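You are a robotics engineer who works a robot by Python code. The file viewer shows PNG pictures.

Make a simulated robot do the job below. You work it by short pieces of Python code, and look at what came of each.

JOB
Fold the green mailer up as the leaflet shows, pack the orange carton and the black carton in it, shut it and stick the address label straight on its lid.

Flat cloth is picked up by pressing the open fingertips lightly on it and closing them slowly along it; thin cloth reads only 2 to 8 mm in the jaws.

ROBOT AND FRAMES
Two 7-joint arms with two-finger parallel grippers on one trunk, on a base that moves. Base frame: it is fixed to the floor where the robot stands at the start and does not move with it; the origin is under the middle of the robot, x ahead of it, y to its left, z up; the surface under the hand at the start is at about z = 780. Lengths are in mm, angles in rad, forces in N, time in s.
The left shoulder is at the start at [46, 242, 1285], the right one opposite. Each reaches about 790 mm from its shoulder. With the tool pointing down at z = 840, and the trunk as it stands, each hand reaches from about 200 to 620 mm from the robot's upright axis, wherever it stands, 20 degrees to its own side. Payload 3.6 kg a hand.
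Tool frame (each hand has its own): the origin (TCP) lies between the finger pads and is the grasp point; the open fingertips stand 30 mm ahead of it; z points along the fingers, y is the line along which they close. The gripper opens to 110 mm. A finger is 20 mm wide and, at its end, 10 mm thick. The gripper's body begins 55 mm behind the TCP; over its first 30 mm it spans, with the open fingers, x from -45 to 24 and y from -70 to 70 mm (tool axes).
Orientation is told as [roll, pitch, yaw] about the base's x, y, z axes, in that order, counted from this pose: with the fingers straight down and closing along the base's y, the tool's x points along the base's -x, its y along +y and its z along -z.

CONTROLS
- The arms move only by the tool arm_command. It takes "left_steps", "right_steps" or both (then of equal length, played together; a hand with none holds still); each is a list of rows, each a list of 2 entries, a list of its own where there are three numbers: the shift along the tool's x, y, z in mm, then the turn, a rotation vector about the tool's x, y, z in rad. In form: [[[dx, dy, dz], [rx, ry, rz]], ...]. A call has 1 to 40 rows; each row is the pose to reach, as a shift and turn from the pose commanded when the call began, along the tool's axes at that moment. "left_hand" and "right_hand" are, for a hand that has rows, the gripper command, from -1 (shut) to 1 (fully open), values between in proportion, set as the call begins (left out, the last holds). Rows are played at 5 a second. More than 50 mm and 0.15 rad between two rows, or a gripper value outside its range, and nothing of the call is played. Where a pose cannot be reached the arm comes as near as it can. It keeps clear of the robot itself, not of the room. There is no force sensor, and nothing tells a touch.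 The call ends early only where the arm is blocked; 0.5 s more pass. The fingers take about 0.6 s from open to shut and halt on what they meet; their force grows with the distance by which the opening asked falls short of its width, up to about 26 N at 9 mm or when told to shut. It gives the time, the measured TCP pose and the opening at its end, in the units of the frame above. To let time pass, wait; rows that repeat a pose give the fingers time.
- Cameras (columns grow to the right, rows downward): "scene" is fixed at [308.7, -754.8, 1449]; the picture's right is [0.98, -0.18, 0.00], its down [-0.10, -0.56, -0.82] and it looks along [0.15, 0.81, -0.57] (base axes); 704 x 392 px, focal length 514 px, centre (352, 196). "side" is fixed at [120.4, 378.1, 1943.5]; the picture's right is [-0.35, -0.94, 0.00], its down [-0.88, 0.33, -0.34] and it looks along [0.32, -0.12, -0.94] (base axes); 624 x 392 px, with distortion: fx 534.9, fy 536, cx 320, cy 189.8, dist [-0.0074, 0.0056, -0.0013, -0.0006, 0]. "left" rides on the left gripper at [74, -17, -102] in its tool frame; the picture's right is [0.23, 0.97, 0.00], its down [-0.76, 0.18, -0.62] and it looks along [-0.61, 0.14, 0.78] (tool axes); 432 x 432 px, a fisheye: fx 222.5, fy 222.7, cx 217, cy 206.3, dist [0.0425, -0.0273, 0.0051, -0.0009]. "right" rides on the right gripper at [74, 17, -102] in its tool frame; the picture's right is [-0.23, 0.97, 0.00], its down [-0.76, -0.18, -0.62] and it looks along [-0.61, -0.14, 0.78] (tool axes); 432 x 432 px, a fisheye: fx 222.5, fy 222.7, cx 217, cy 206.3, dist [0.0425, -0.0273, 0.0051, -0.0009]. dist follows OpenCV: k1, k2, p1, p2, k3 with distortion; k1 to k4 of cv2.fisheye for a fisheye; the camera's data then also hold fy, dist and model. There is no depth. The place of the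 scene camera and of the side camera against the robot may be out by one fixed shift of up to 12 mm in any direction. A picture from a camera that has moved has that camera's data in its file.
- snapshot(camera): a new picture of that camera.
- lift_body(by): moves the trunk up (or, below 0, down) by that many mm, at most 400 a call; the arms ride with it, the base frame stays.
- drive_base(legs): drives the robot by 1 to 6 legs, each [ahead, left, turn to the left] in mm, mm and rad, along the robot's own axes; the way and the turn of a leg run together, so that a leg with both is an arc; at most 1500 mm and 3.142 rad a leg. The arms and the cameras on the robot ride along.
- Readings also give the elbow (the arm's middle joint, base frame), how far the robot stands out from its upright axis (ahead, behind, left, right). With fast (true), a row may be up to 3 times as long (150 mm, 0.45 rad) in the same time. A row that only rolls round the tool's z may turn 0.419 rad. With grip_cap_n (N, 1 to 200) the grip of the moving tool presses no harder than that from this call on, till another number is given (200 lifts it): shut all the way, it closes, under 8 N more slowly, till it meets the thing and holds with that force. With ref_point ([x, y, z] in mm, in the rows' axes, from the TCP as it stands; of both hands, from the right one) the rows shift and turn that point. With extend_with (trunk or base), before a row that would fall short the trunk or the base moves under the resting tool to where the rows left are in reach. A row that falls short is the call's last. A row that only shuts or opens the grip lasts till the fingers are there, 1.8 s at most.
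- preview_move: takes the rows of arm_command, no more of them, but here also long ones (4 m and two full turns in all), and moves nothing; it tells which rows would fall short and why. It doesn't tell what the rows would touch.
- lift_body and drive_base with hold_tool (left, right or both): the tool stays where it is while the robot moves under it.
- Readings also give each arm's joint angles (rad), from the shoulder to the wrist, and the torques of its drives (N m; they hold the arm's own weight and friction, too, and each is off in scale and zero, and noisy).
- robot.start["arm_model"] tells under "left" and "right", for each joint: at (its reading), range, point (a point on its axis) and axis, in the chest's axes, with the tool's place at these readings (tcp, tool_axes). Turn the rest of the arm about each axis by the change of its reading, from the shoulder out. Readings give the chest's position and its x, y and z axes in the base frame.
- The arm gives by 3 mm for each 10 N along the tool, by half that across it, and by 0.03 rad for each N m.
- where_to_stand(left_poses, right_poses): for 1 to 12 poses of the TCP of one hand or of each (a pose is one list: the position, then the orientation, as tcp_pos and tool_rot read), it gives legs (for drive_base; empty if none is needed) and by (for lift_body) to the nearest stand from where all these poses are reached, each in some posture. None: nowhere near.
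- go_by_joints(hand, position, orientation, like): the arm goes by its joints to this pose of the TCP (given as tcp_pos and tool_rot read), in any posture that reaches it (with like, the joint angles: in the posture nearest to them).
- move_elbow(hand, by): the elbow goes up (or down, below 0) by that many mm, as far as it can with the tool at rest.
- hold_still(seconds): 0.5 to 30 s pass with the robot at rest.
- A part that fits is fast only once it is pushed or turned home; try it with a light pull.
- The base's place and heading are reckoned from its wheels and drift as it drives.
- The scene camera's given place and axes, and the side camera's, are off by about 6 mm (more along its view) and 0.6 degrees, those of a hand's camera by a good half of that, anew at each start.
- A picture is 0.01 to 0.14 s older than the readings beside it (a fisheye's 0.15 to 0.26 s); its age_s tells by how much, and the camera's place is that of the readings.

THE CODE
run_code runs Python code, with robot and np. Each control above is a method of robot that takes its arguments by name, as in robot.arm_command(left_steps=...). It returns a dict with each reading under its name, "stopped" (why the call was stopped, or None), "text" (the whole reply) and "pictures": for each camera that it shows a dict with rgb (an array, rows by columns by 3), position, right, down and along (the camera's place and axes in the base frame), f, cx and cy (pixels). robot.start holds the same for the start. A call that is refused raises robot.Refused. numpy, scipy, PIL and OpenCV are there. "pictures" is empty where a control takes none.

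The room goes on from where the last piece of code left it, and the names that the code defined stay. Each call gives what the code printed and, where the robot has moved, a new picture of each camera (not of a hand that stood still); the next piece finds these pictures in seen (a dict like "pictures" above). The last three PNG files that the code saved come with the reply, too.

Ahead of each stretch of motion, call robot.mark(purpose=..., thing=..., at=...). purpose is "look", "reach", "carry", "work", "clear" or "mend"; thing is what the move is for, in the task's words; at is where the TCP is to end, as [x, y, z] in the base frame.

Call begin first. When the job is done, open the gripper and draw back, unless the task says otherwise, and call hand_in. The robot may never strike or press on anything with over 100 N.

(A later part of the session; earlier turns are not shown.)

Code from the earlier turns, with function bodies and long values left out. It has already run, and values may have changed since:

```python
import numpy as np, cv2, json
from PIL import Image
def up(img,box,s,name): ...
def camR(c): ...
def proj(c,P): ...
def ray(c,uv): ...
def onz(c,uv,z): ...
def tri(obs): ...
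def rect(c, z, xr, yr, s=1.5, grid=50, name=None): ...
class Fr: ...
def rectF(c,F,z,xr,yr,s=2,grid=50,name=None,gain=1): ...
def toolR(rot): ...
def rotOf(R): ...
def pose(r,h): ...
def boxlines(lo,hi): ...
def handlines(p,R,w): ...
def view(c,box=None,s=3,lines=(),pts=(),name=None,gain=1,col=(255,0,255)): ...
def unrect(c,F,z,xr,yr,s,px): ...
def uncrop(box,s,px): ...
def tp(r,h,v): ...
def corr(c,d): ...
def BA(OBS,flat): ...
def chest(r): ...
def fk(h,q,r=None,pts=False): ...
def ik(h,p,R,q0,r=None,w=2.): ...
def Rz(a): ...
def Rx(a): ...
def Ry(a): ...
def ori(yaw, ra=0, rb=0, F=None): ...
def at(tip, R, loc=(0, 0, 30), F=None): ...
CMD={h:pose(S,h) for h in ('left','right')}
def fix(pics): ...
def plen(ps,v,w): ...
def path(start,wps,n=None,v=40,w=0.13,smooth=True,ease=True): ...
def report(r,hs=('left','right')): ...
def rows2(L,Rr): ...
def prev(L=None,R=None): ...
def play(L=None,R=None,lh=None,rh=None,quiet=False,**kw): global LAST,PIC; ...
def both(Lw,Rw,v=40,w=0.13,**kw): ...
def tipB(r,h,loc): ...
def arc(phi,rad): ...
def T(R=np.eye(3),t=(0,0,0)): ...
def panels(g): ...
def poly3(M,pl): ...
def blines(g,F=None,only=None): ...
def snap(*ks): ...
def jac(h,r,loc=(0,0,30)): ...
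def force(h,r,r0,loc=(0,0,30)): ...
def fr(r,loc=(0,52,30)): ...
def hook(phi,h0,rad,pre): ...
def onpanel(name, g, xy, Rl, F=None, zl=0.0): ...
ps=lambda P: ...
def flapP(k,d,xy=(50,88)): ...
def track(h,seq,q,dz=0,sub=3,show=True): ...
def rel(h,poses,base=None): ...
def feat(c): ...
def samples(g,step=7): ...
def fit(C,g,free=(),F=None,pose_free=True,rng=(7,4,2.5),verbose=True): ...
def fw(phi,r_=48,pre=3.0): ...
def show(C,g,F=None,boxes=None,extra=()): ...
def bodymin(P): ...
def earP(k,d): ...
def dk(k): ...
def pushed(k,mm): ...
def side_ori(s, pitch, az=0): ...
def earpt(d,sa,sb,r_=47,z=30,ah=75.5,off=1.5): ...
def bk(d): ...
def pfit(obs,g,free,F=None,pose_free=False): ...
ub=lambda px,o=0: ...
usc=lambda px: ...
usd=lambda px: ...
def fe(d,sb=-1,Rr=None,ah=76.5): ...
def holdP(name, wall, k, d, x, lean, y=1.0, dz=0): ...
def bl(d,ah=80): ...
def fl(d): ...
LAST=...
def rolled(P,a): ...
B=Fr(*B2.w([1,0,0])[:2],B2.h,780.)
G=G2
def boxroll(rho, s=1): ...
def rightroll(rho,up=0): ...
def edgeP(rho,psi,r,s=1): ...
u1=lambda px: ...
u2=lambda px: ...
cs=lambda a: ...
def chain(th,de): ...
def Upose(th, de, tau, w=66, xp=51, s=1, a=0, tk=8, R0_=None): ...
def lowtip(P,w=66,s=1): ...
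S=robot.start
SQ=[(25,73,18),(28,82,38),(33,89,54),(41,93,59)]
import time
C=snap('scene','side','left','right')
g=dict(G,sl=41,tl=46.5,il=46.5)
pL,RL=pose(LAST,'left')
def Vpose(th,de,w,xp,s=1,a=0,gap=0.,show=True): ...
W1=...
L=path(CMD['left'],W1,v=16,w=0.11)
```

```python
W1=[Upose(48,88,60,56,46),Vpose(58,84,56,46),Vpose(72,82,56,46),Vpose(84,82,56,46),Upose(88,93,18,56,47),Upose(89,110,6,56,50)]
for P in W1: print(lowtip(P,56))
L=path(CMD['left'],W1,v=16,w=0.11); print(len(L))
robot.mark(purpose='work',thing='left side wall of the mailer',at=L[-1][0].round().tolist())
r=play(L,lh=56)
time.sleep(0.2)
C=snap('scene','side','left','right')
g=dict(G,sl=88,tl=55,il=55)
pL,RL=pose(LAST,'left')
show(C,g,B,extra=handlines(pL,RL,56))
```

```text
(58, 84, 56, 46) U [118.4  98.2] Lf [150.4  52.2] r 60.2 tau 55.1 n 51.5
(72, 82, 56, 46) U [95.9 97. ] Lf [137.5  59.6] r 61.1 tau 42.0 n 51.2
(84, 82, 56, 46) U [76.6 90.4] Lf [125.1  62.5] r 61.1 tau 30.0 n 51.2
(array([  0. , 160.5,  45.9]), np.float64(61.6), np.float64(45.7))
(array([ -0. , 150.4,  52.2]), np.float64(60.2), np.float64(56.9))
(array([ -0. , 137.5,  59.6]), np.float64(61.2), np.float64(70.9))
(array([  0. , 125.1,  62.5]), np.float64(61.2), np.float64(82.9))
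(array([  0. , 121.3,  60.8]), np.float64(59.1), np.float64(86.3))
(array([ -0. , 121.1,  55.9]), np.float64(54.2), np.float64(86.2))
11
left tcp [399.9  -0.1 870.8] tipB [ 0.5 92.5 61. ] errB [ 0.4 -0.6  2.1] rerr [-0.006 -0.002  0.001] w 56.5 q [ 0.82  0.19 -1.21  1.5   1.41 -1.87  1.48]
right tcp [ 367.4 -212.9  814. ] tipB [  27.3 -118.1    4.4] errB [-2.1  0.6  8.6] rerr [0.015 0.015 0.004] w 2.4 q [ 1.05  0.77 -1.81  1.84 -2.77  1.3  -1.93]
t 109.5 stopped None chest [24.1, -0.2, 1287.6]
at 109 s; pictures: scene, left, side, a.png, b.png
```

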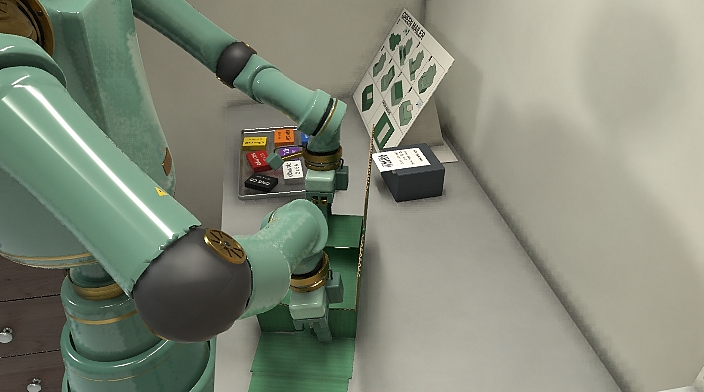

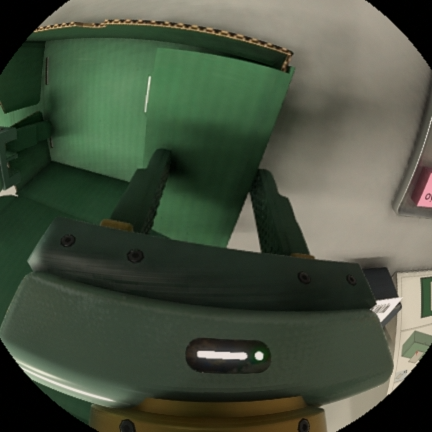

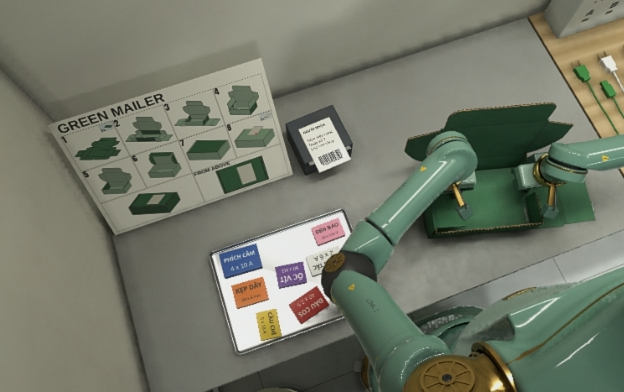

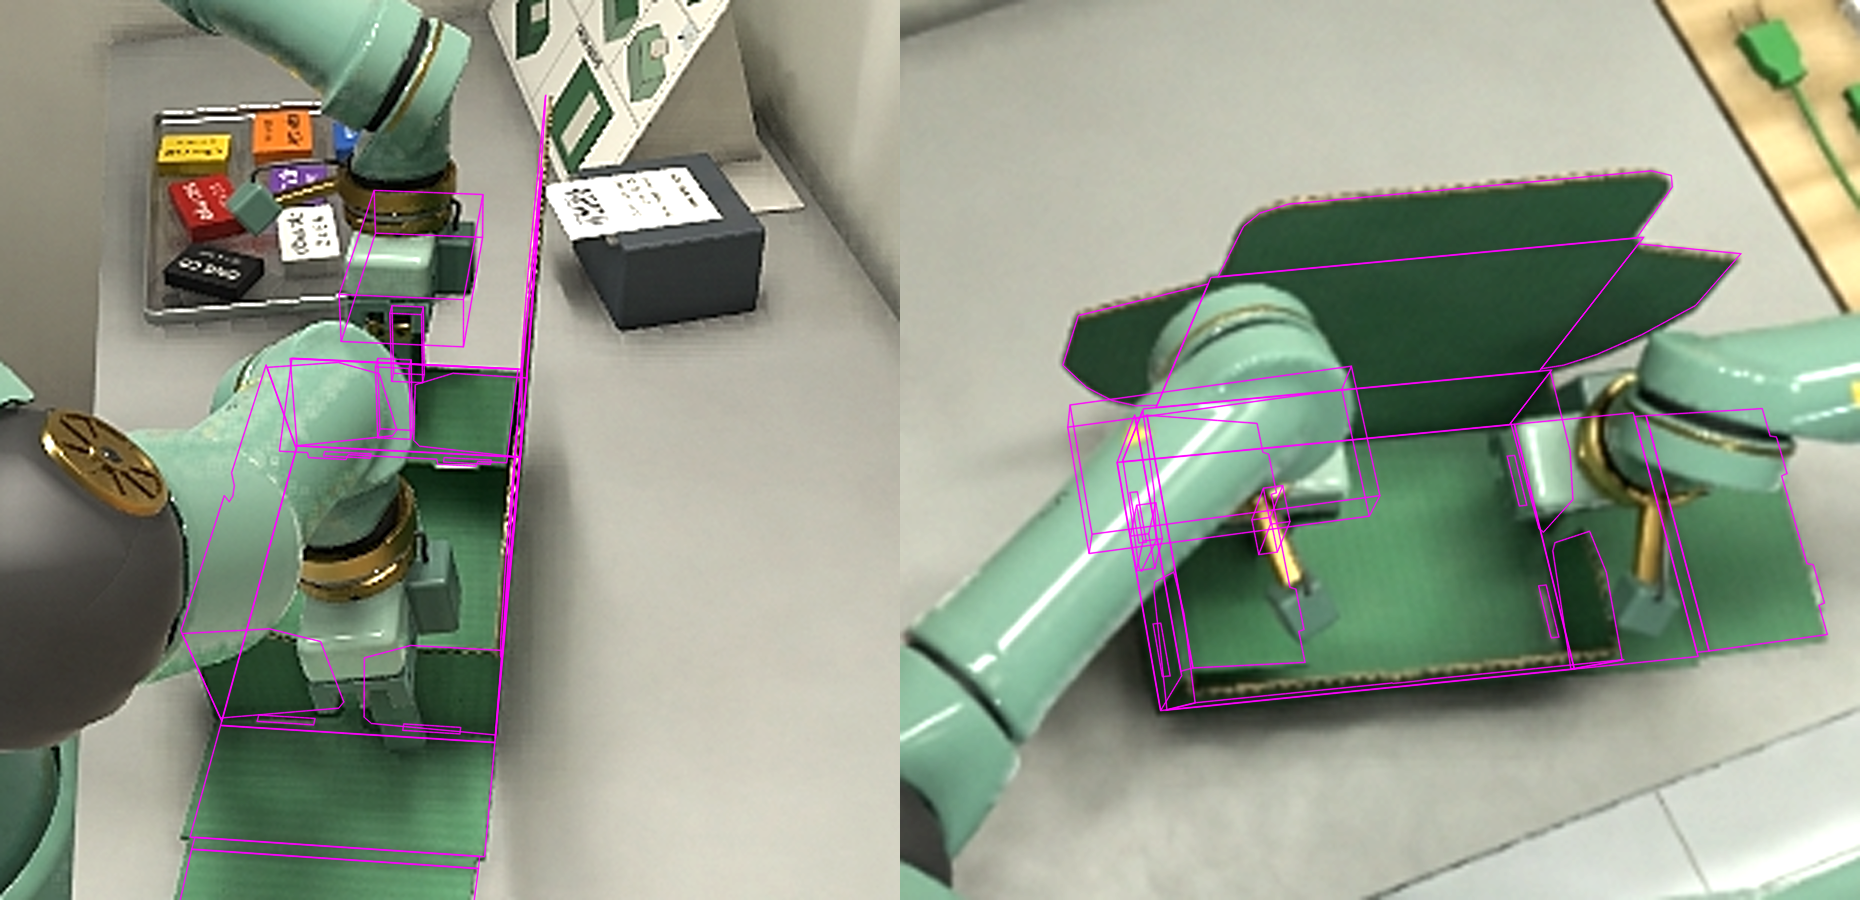

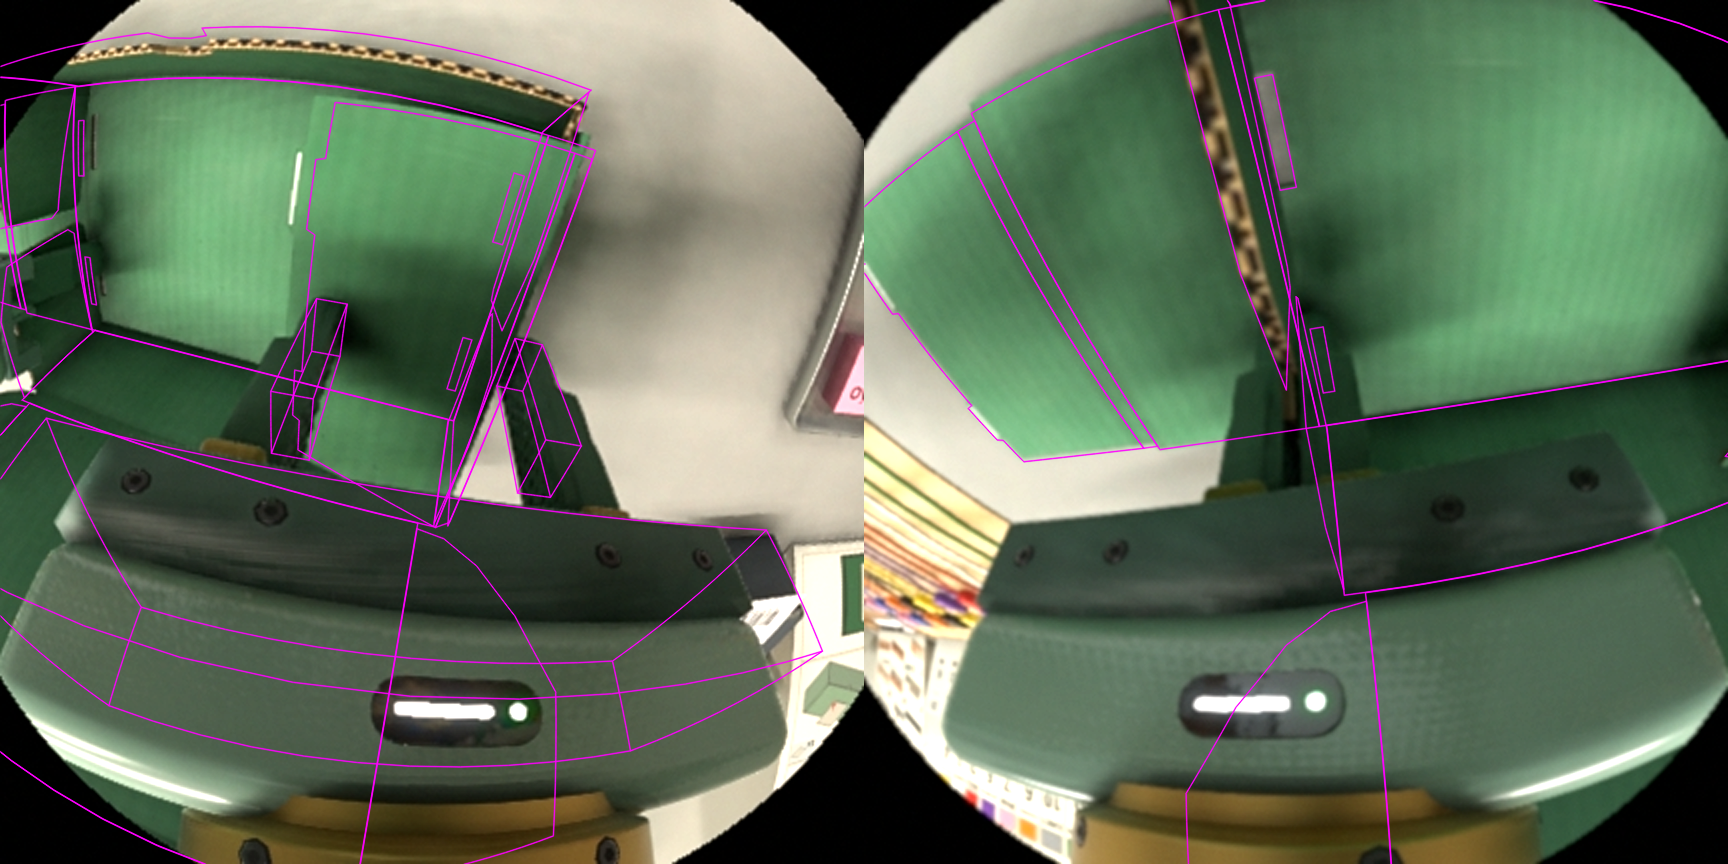

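```python
def Tp(b,z,tau=0,s=1,a=0): return at([a,s*b,z],ori(0,-s*tau))
robot.mark(purpose='work',thing='left inner wall of the mailer',at=Tp(114.5,27)[0].round().tolist())
r=play([Tp(101,53,4),Tp(102.5,46,2),Tp(103.5,40,1)],lh=38,quiet=True)
r=play([Tp(110.5,35,0),Tp(112,30,0)],lh=22)
time.sleep(0.2)
C=snap('scene','side','left','right')
g=dict(G,f=83,sl=89,tl=82,il=82)
pL,RL=pose(LAST,'left')
show(C,g,B,extra=handlines(pL,RL,22))
```

```text
left tcp [403.4  12.3 842.9] tipB [  0.8 108.3  32.9] errB [ 0.7 -3.3  2.9] rerr [-0.012 -0.002 -0.003] w 22.9 q [ 0.81  0.17 -1.26  1.42  1.34 -1.87  1.47]
right tcp [ 367.4 -213.   814. ] tipB [  27.4 -118.1    4.4] errB [-2.1  0.5  8.6] rerr [0.016 0.015 0.002] w 2.4 q [ 1.05  0.77 -1.81  1.84 -2.77  1.3  -1.93]
t 111.1 stopped None chest [24.0, -0.5, 1287.6]
at 111 s; pictures: scene, left, side, a.png, b.png
```

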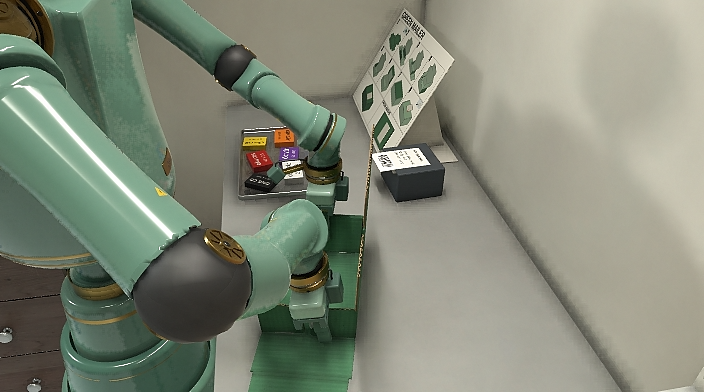

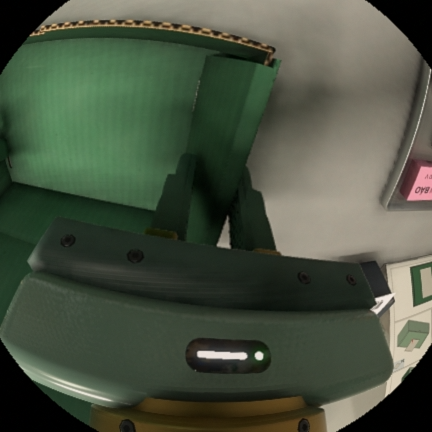

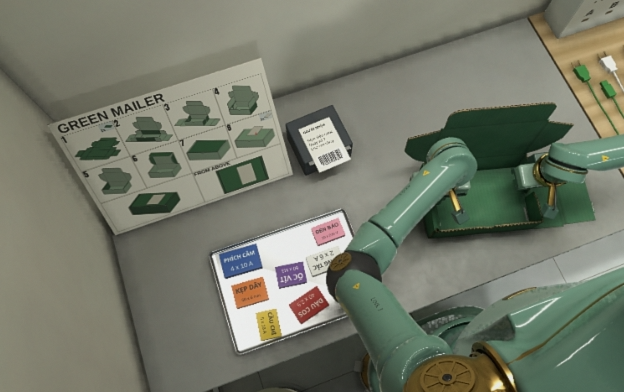

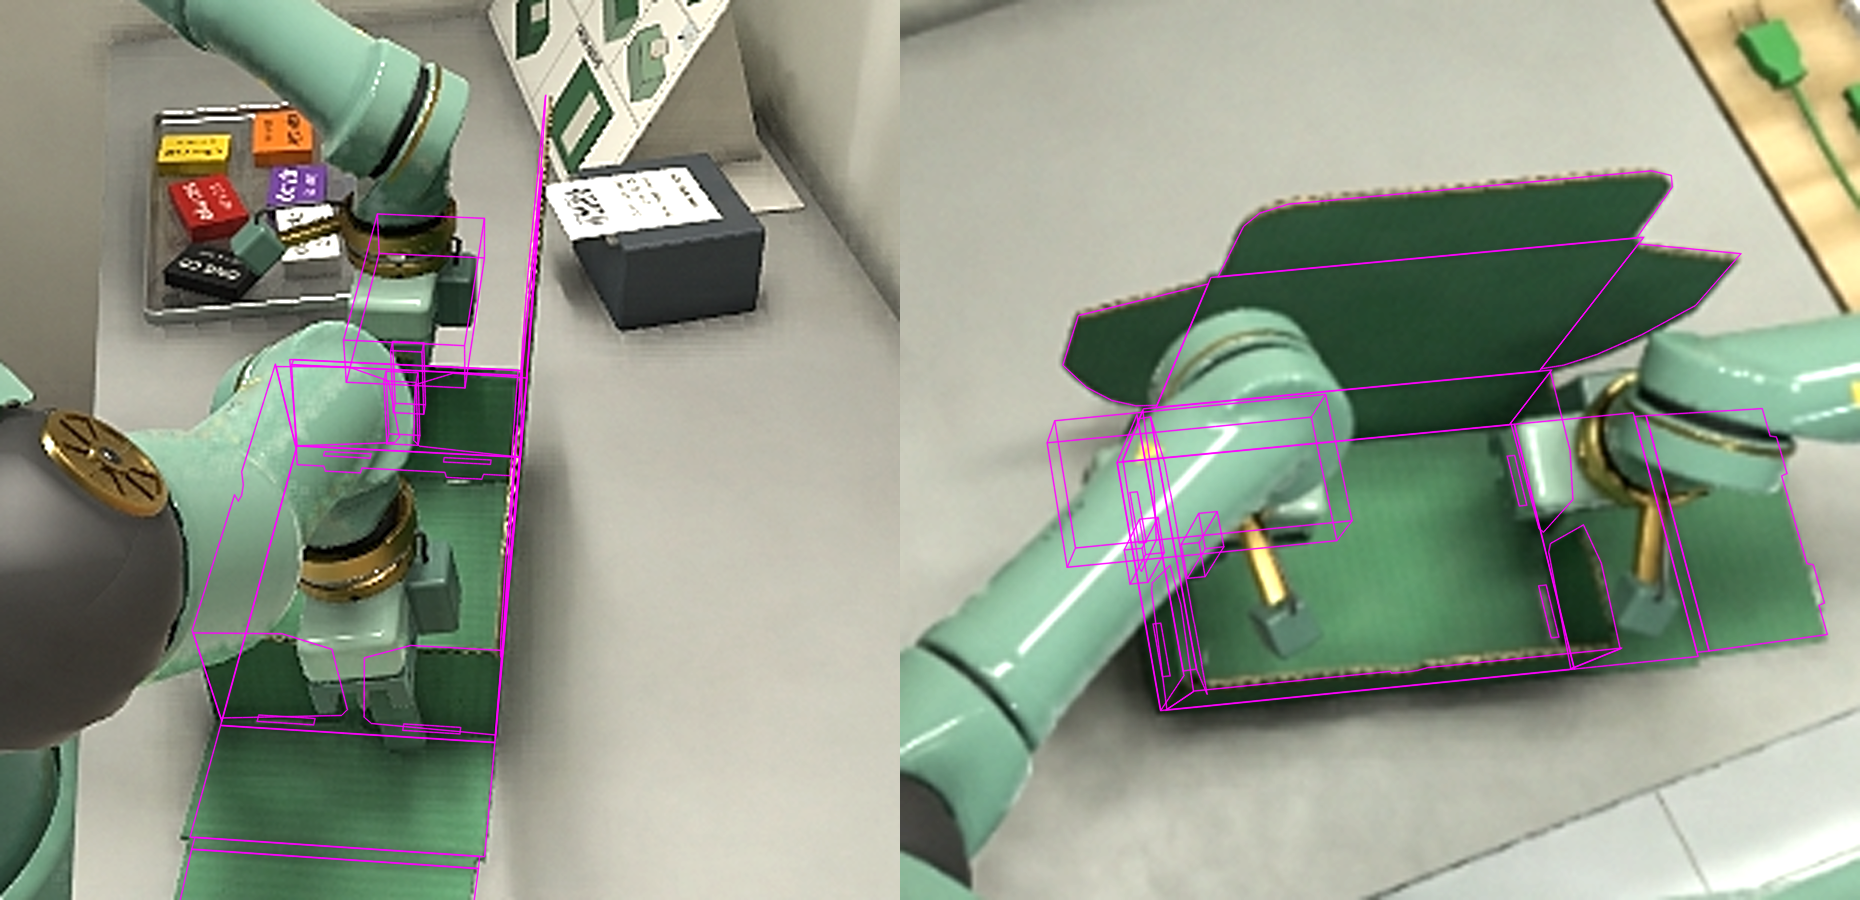

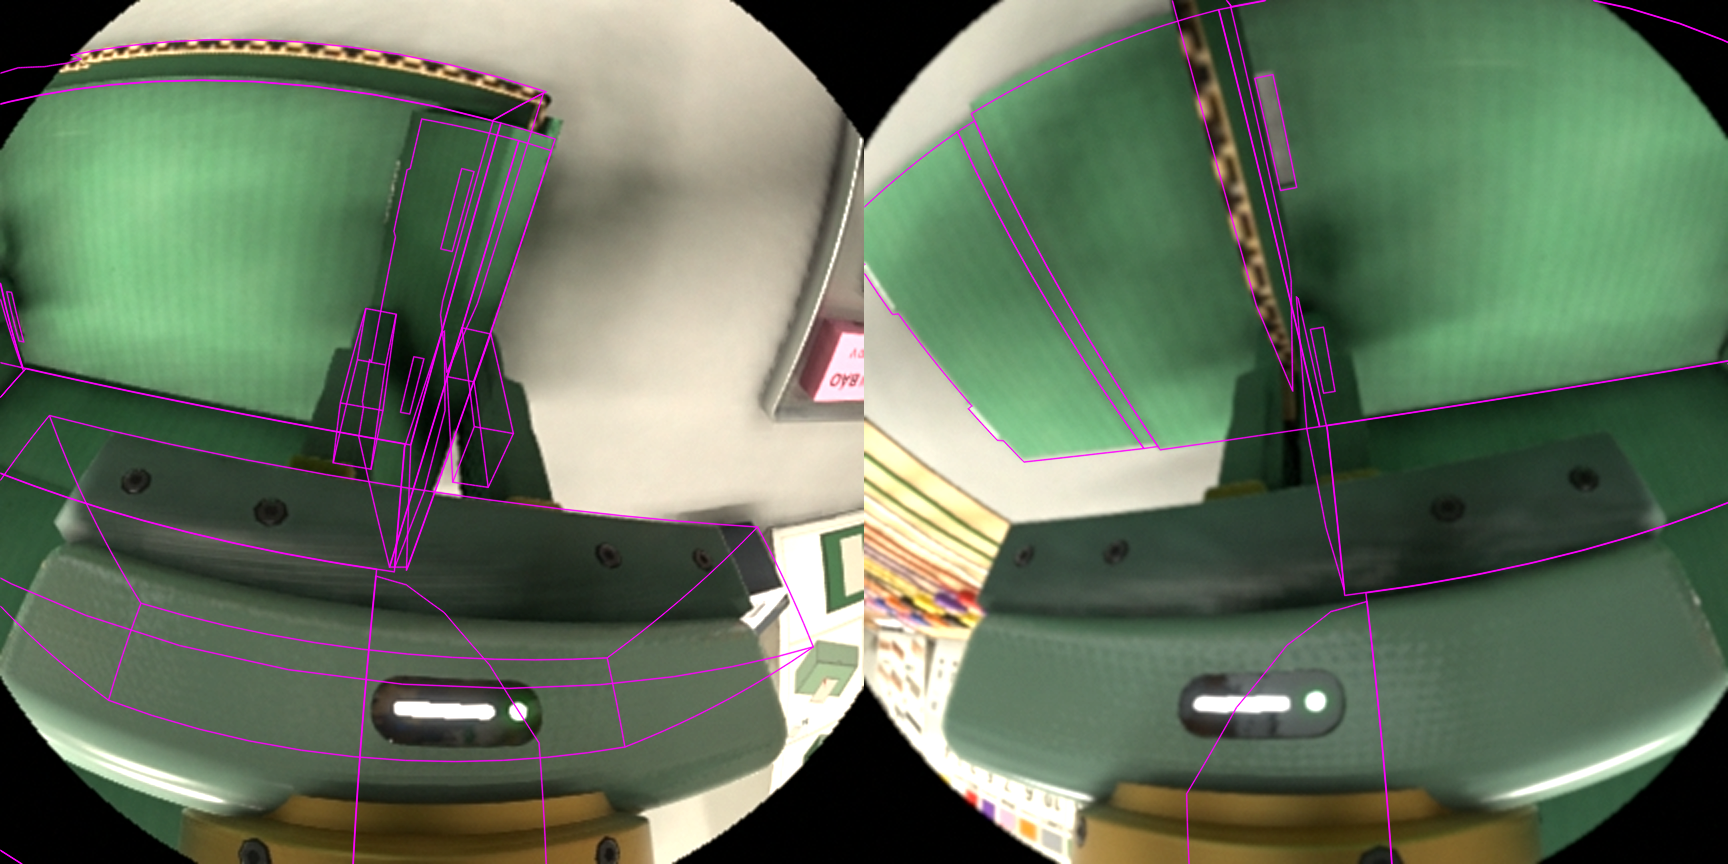

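```python
r=play([Tp(116,31,0),Tp(116,31,0),Tp(115.5,30,0)],lh=0)
print(r['text'])
time.sleep(0.2)
C=snap('scene','side','left','right')
g=dict(G,f=85,sl=90,tl=90,il=90)
pL,RL=pose(LAST,'left')
show(C,g,B)
```

```text
left tcp [402.2  14.7 843.8] tipB [ -1.  109.8  33.8] errB [-1.1 -4.8  3.8] rerr [-0.029 -0.003 -0.004] w 18.8 q [ 0.8   0.18 -1.25  1.43  1.35 -1.85  1.45]
right tcp [ 367.5 -212.8  814. ] tipB [  27.4 -117.9    4.4] errB [-2.   0.7  8.6] rerr [0.016 0.015 0.004] w 2.4 q [ 1.05  0.77 -1.81  1.84 -2.77  1.3  -1.93]
t 111.9 stopped None chest [24.7, -1.0, 1287.0]
time_s: 111.9
left_tcp_pos: [402.2, 14.7, 843.8]
left_tool_rot: [-0.029, -0.003, -0.257]
left_width: 18.8
left_joint angles: [0.801, 0.182, -1.246, 1.429, 1.346, -1.852, 1.447]
left_joint torques: [11.84, 2.45, 3.56, 1.49, -1.17, -1.49, -0.12]
left_elbow: [262.1, 270.1, 1056.9]
right_tcp_pos: [367.5, -212.8, 814.0]
right_tool_rot: [0.003, -0.169, -0.208]
right_width: 2.4
right_joint angles: [1.052, 0.771, -1.81, 1.845, -2.768, 1.297, -1.929]
right_joint torques: [3.93, 1.81, 0.71, 2.17, -0.38, -0.18, 0.37]
right_elbow: [242.5, -438.1, 1143.6]
left joints allow a turn about the tool's z of: [4.363, -1.745]
trunk travel left (down, up): [-401.0, 362.0]
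robot x, y, heading: [-0.8, 0.7, 0.002]
stands out: [459.0, 285.0, 341.0, 509.0]
chest position: [24.7, -1.0, 1287.0]
chest axes: [[0.9975, -0.0021, -0.0711], [0.0021, 1.0, 0.0001], [0.0711, -0.0002, 0.9975]]
at 112 s; pictures: scene, left, side, a.png, b.png
```

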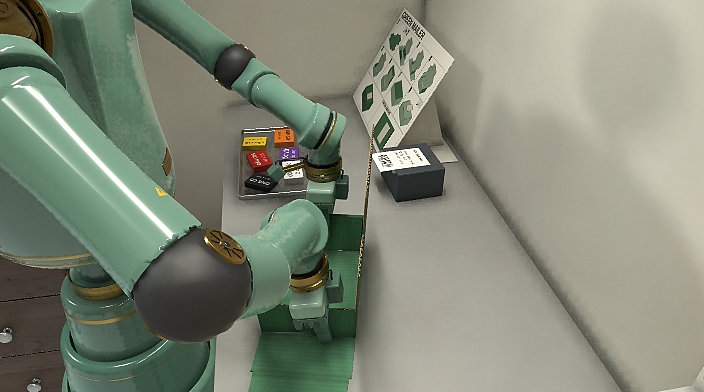

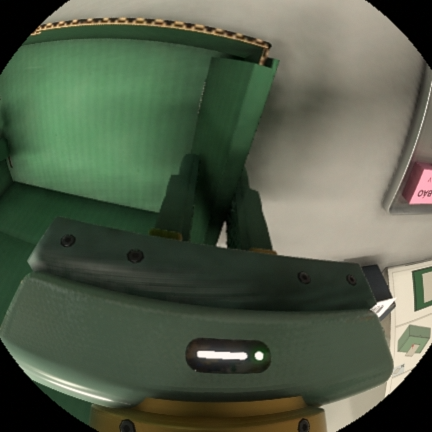

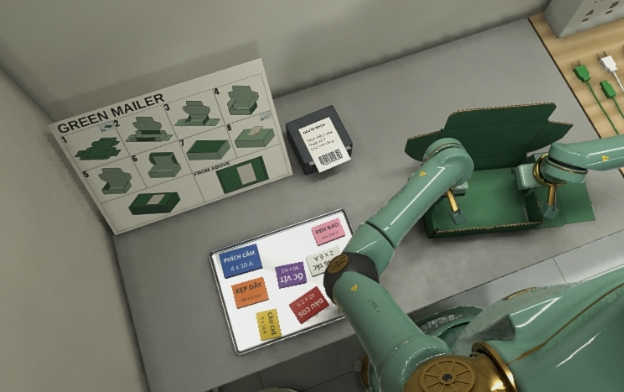

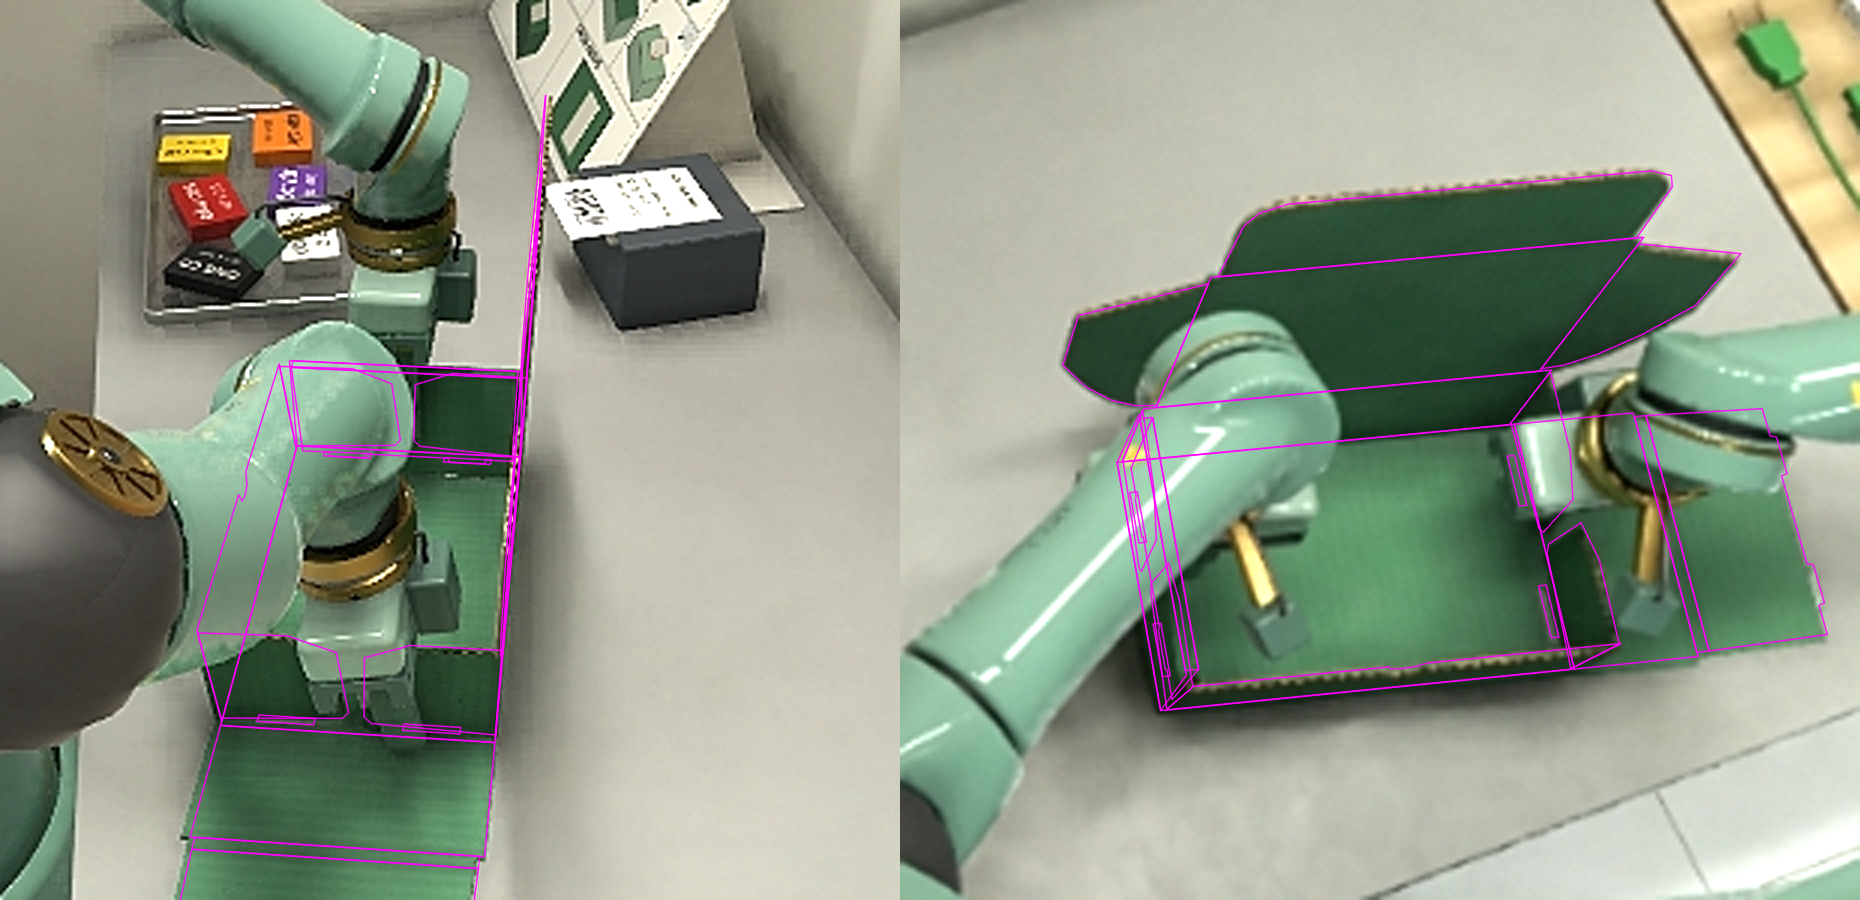

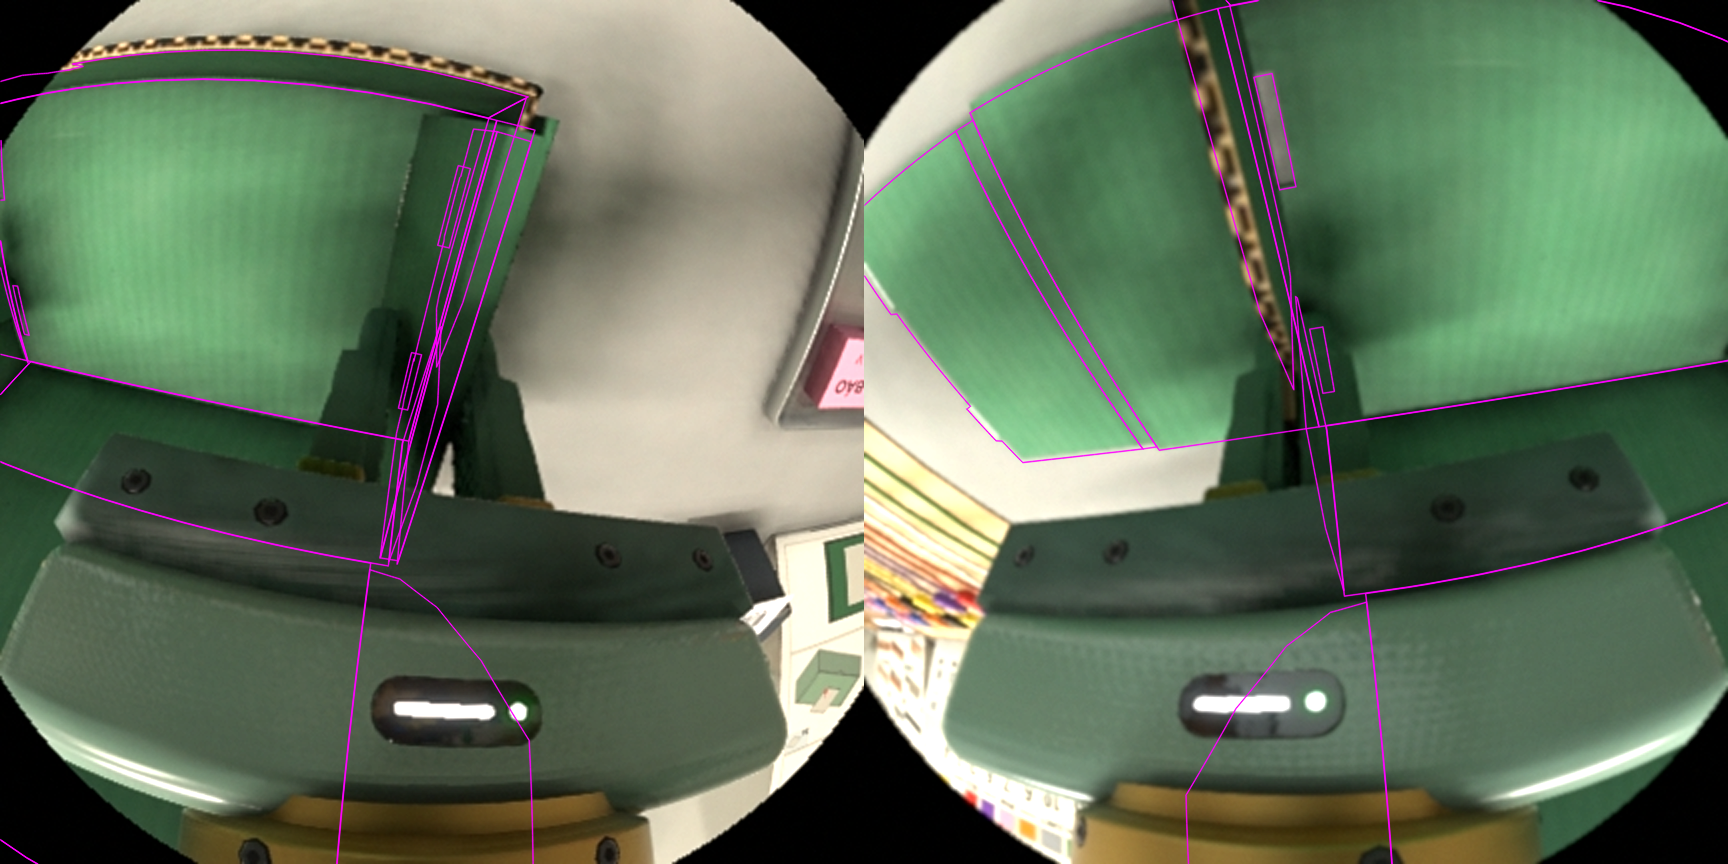

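```python
r=play([Tp(115,32,3),Tp(114.5,34,6),Tp(114.5,34,6)],lh=0)
print(r['text'][:300])
time.sleep(0.2)
C=snap('scene','left')
view(C['left'],(150,30,310,230),5,name='a.png',gain=2.2)
```

```text
left tcp [404.6  20.5 843.1] tipB [ -0.1 113.8  33.3] errB [-0.2 -0.7 -0.7] rerr [-0.    -0.002 -0.002] w 12.8 q [ 0.78  0.22 -1.21  1.46  1.36 -1.79  1.38]
right tcp [ 367.5 -212.7  814. ] tipB [  27.4 -117.8    4.4] errB [-2.   0.8  8.6] rerr [0.016 0.015 0.004] w 2.4 q [ 1.05  0.77 -1.81  1.84 -2.77  1.3  -1.93]
t 113.3 stopped None chest [25.1, -0.5, 1287.0]
time_s: 113.3
left_tcp_pos: [404.6, 20.5, 843.1]
left_tool_rot: [-0.105, -0.002, -0.255]
left_width: 12.8
left_joint angles: [0.782, 0.223, -1.208, 1.456, 1.361, -1.787, 1.375]
left_joint torques: [13.86, -2.35, 5.27, 4.02, -0.1, -0.03, -0.06]
left_elbow: [255.6, 283.8, 1055.9]
right_tcp_pos: [367.5
at 113 s; pictures: scene, left, side, a.png
```

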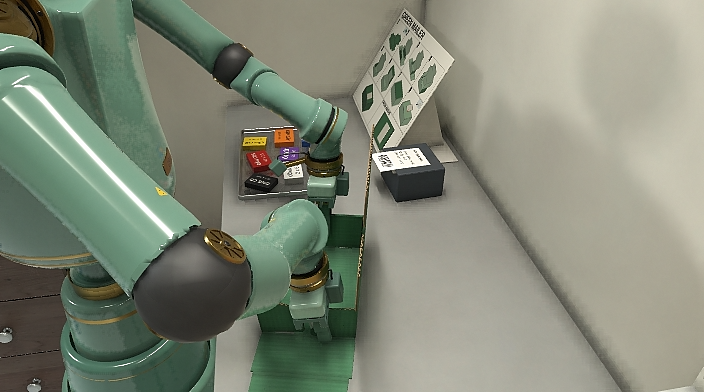

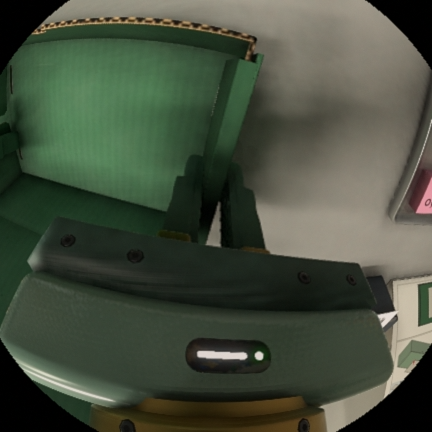

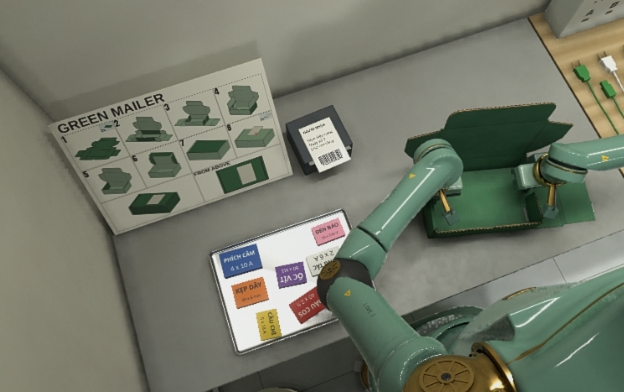

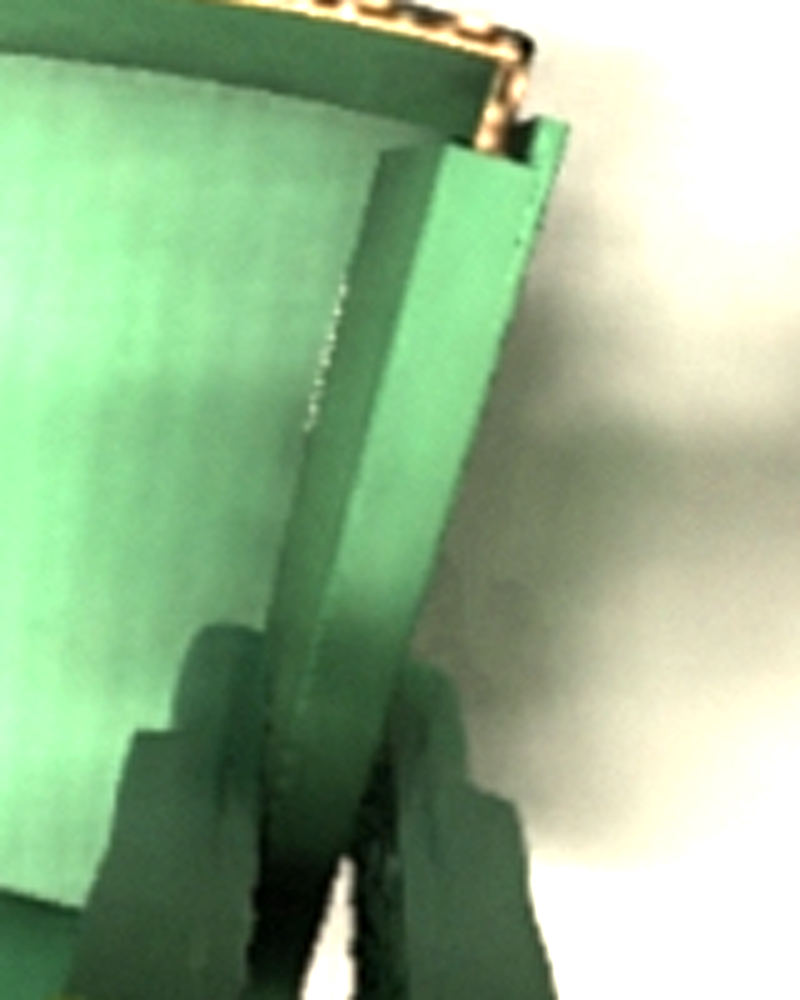

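```python
r=play([Tp(115.5,33.5,3),Tp(116,32,0),Tp(116,31,0)],lh=0)
print(r['text'][:200])
time.sleep(0.2)
C=snap('scene','left')
a=view(C['left'],(150,30,310,230),5,gain=2.2); b=view(C['scene'],(310,190,390,290),10,gain=1.8)
Image.fromarray(np.hstack([a,b])).save('a.png')
```

```text
left tcp [403.6  17.2 843.9] tipB [ -0.3 113.   33.9] errB [-0.3 -2.5  2.9] rerr [-0.016 -0.001 -0.003] w 12.7 q [ 0.81  0.18 -1.25  1.43  1.35 -1.86  1.46]
right tcp [ 367.5 -212.7  814. ] tipB [  27.4 -117.8    4.4] errB [-2.   0.8  8.6] rerr [0.016 0.015 0.004] w 2.4 q [ 1.05  0.77 -1.81  1.84 -2.77  1.3  -1.93]
t 114.0 stopped None chest [24.7, -0.6, 1287.1]
time_s: 114.0
left_tcp_pos: [403.6, 17.2, 843.9]
left_tool_rot: [-0.016, -0.001, -0.256]
left_width: 12.7
left_joint angles: [0.806, 0.183, -1.25, 1.433, 1.347, -1.864, 1.457]
left_joint torques: [12.
at 114 s; pictures: scene, left, side, a.png
```

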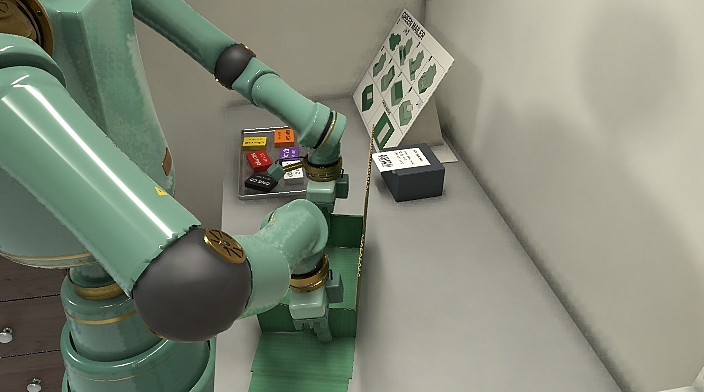

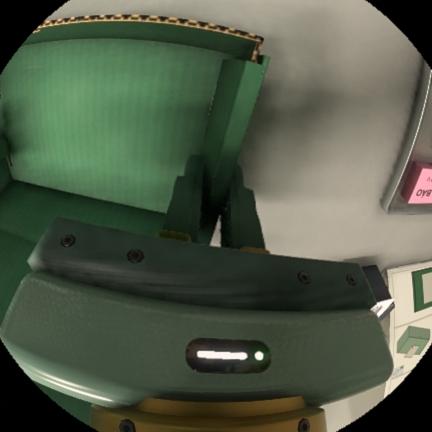

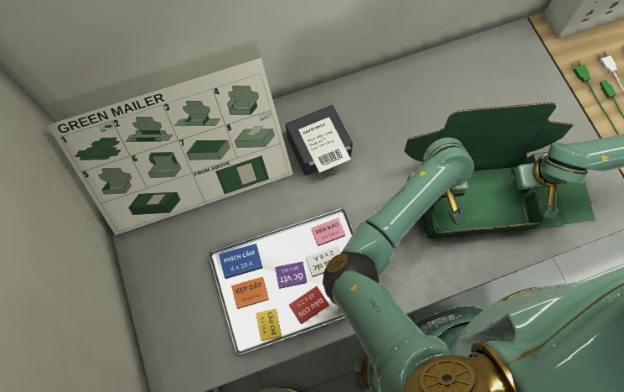

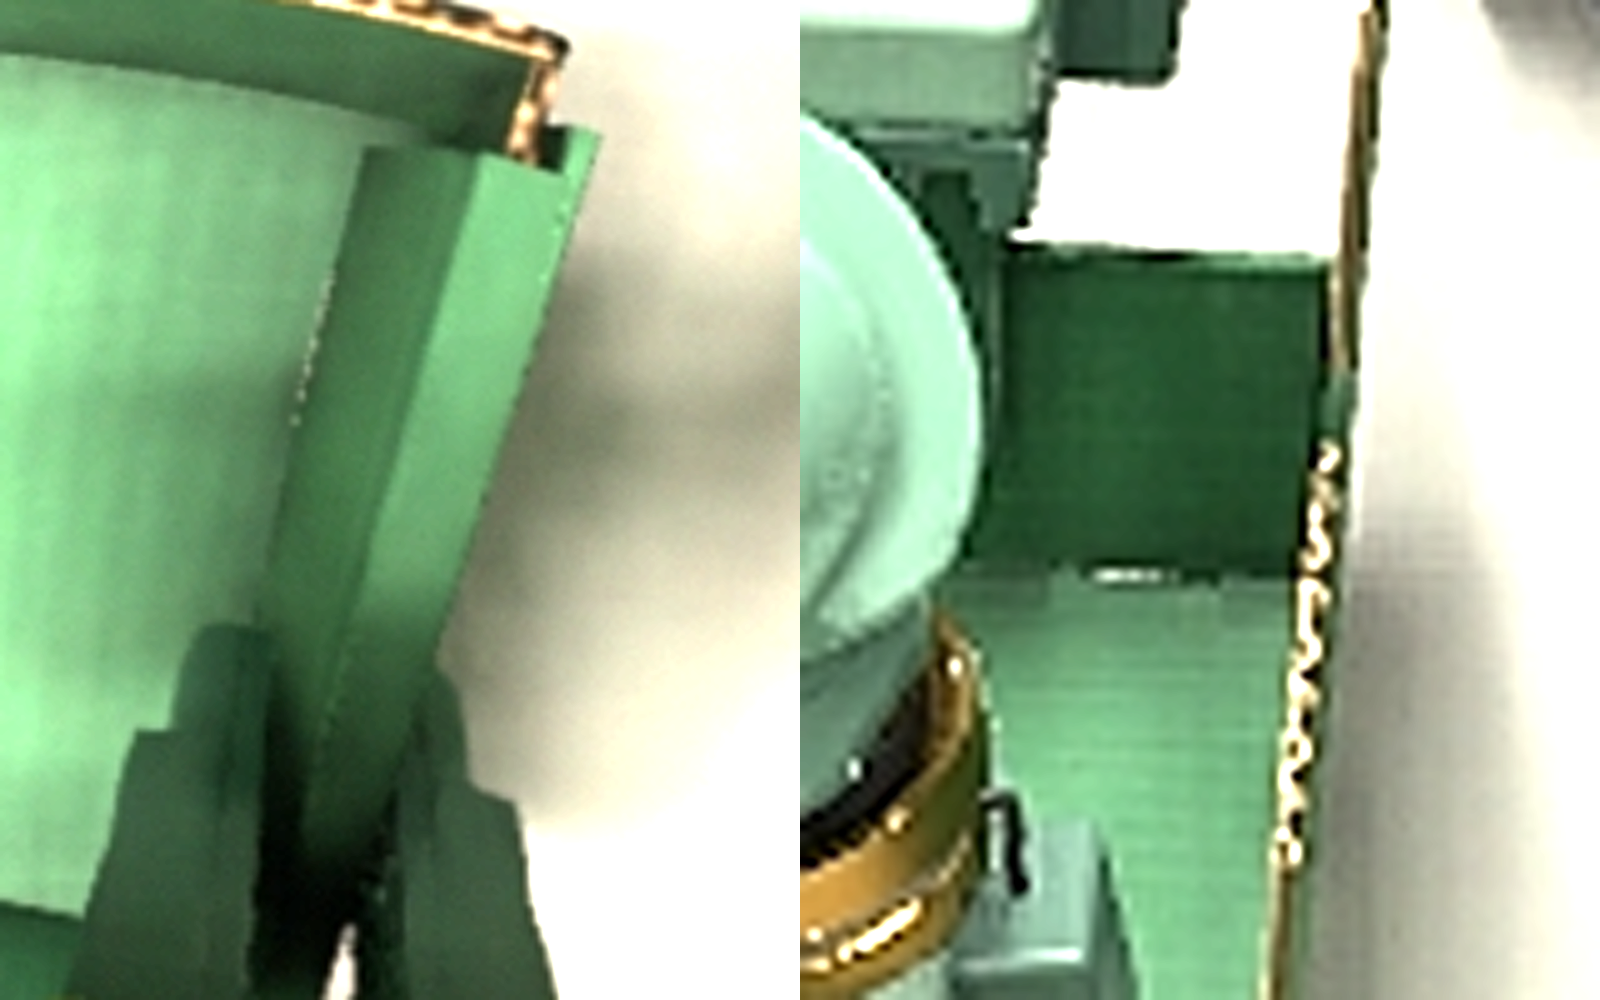

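```python
robot.mark(purpose='work',thing='tabs of the left inner wall',at=Tp(115,15)[0].round().tolist())
r=play([Tp(113,32,0),Tp(113,20,0),Tp(113,14,0)],lh=25,quiet=True)
r=play([Tp(114.5,14.5,0),Tp(115.5,15,0),Tp(115.5,15,0)],lh=0)
print(r['text'][:200])
time.sleep(0.2)
C=snap('scene','left')
a=view(C['left'],(150,20,310,220),5,gain=2.2); b=view(C['scene'],(310,190,390,290),10,gain=1.8)
Image.fromarray(np.hstack([a,b])).save('a.png')
```

```text
left tcp [406.3  18.4 824.3] tipB [  2.  115.2  14.3] errB [ 2.  -0.2 -0.7] rerr [-0.003 -0.002 -0.004] w 9.0 q [ 0.79  0.16 -1.26  1.36  1.29 -1.81  1.4 ]
right tcp [ 367.7 -211.5  813.3] tipB [  27.3 -116.6    3.7] errB [-2.1  2.   7.9] rerr [0.017 0.013 0.004] w 2.4 q [ 1.05  0.77 -1.81  1.85 -2.77  1.3  -1.92]
t 116.5 stopped None chest [25.6, 0.8, 1287.4]
time_s: 116.5
left_tcp_pos: [406.3, 18.4, 824.3]
left_tool_rot: [-0.003, -0.002, -0.257]
left_width: 9.0
left_joint angles: [0.789, 0.162, -1.26, 1.363, 1.292, -1.806, 1.405]
left_joint torques: [13.0
at 117 s; pictures: scene, left, side, a.png
```

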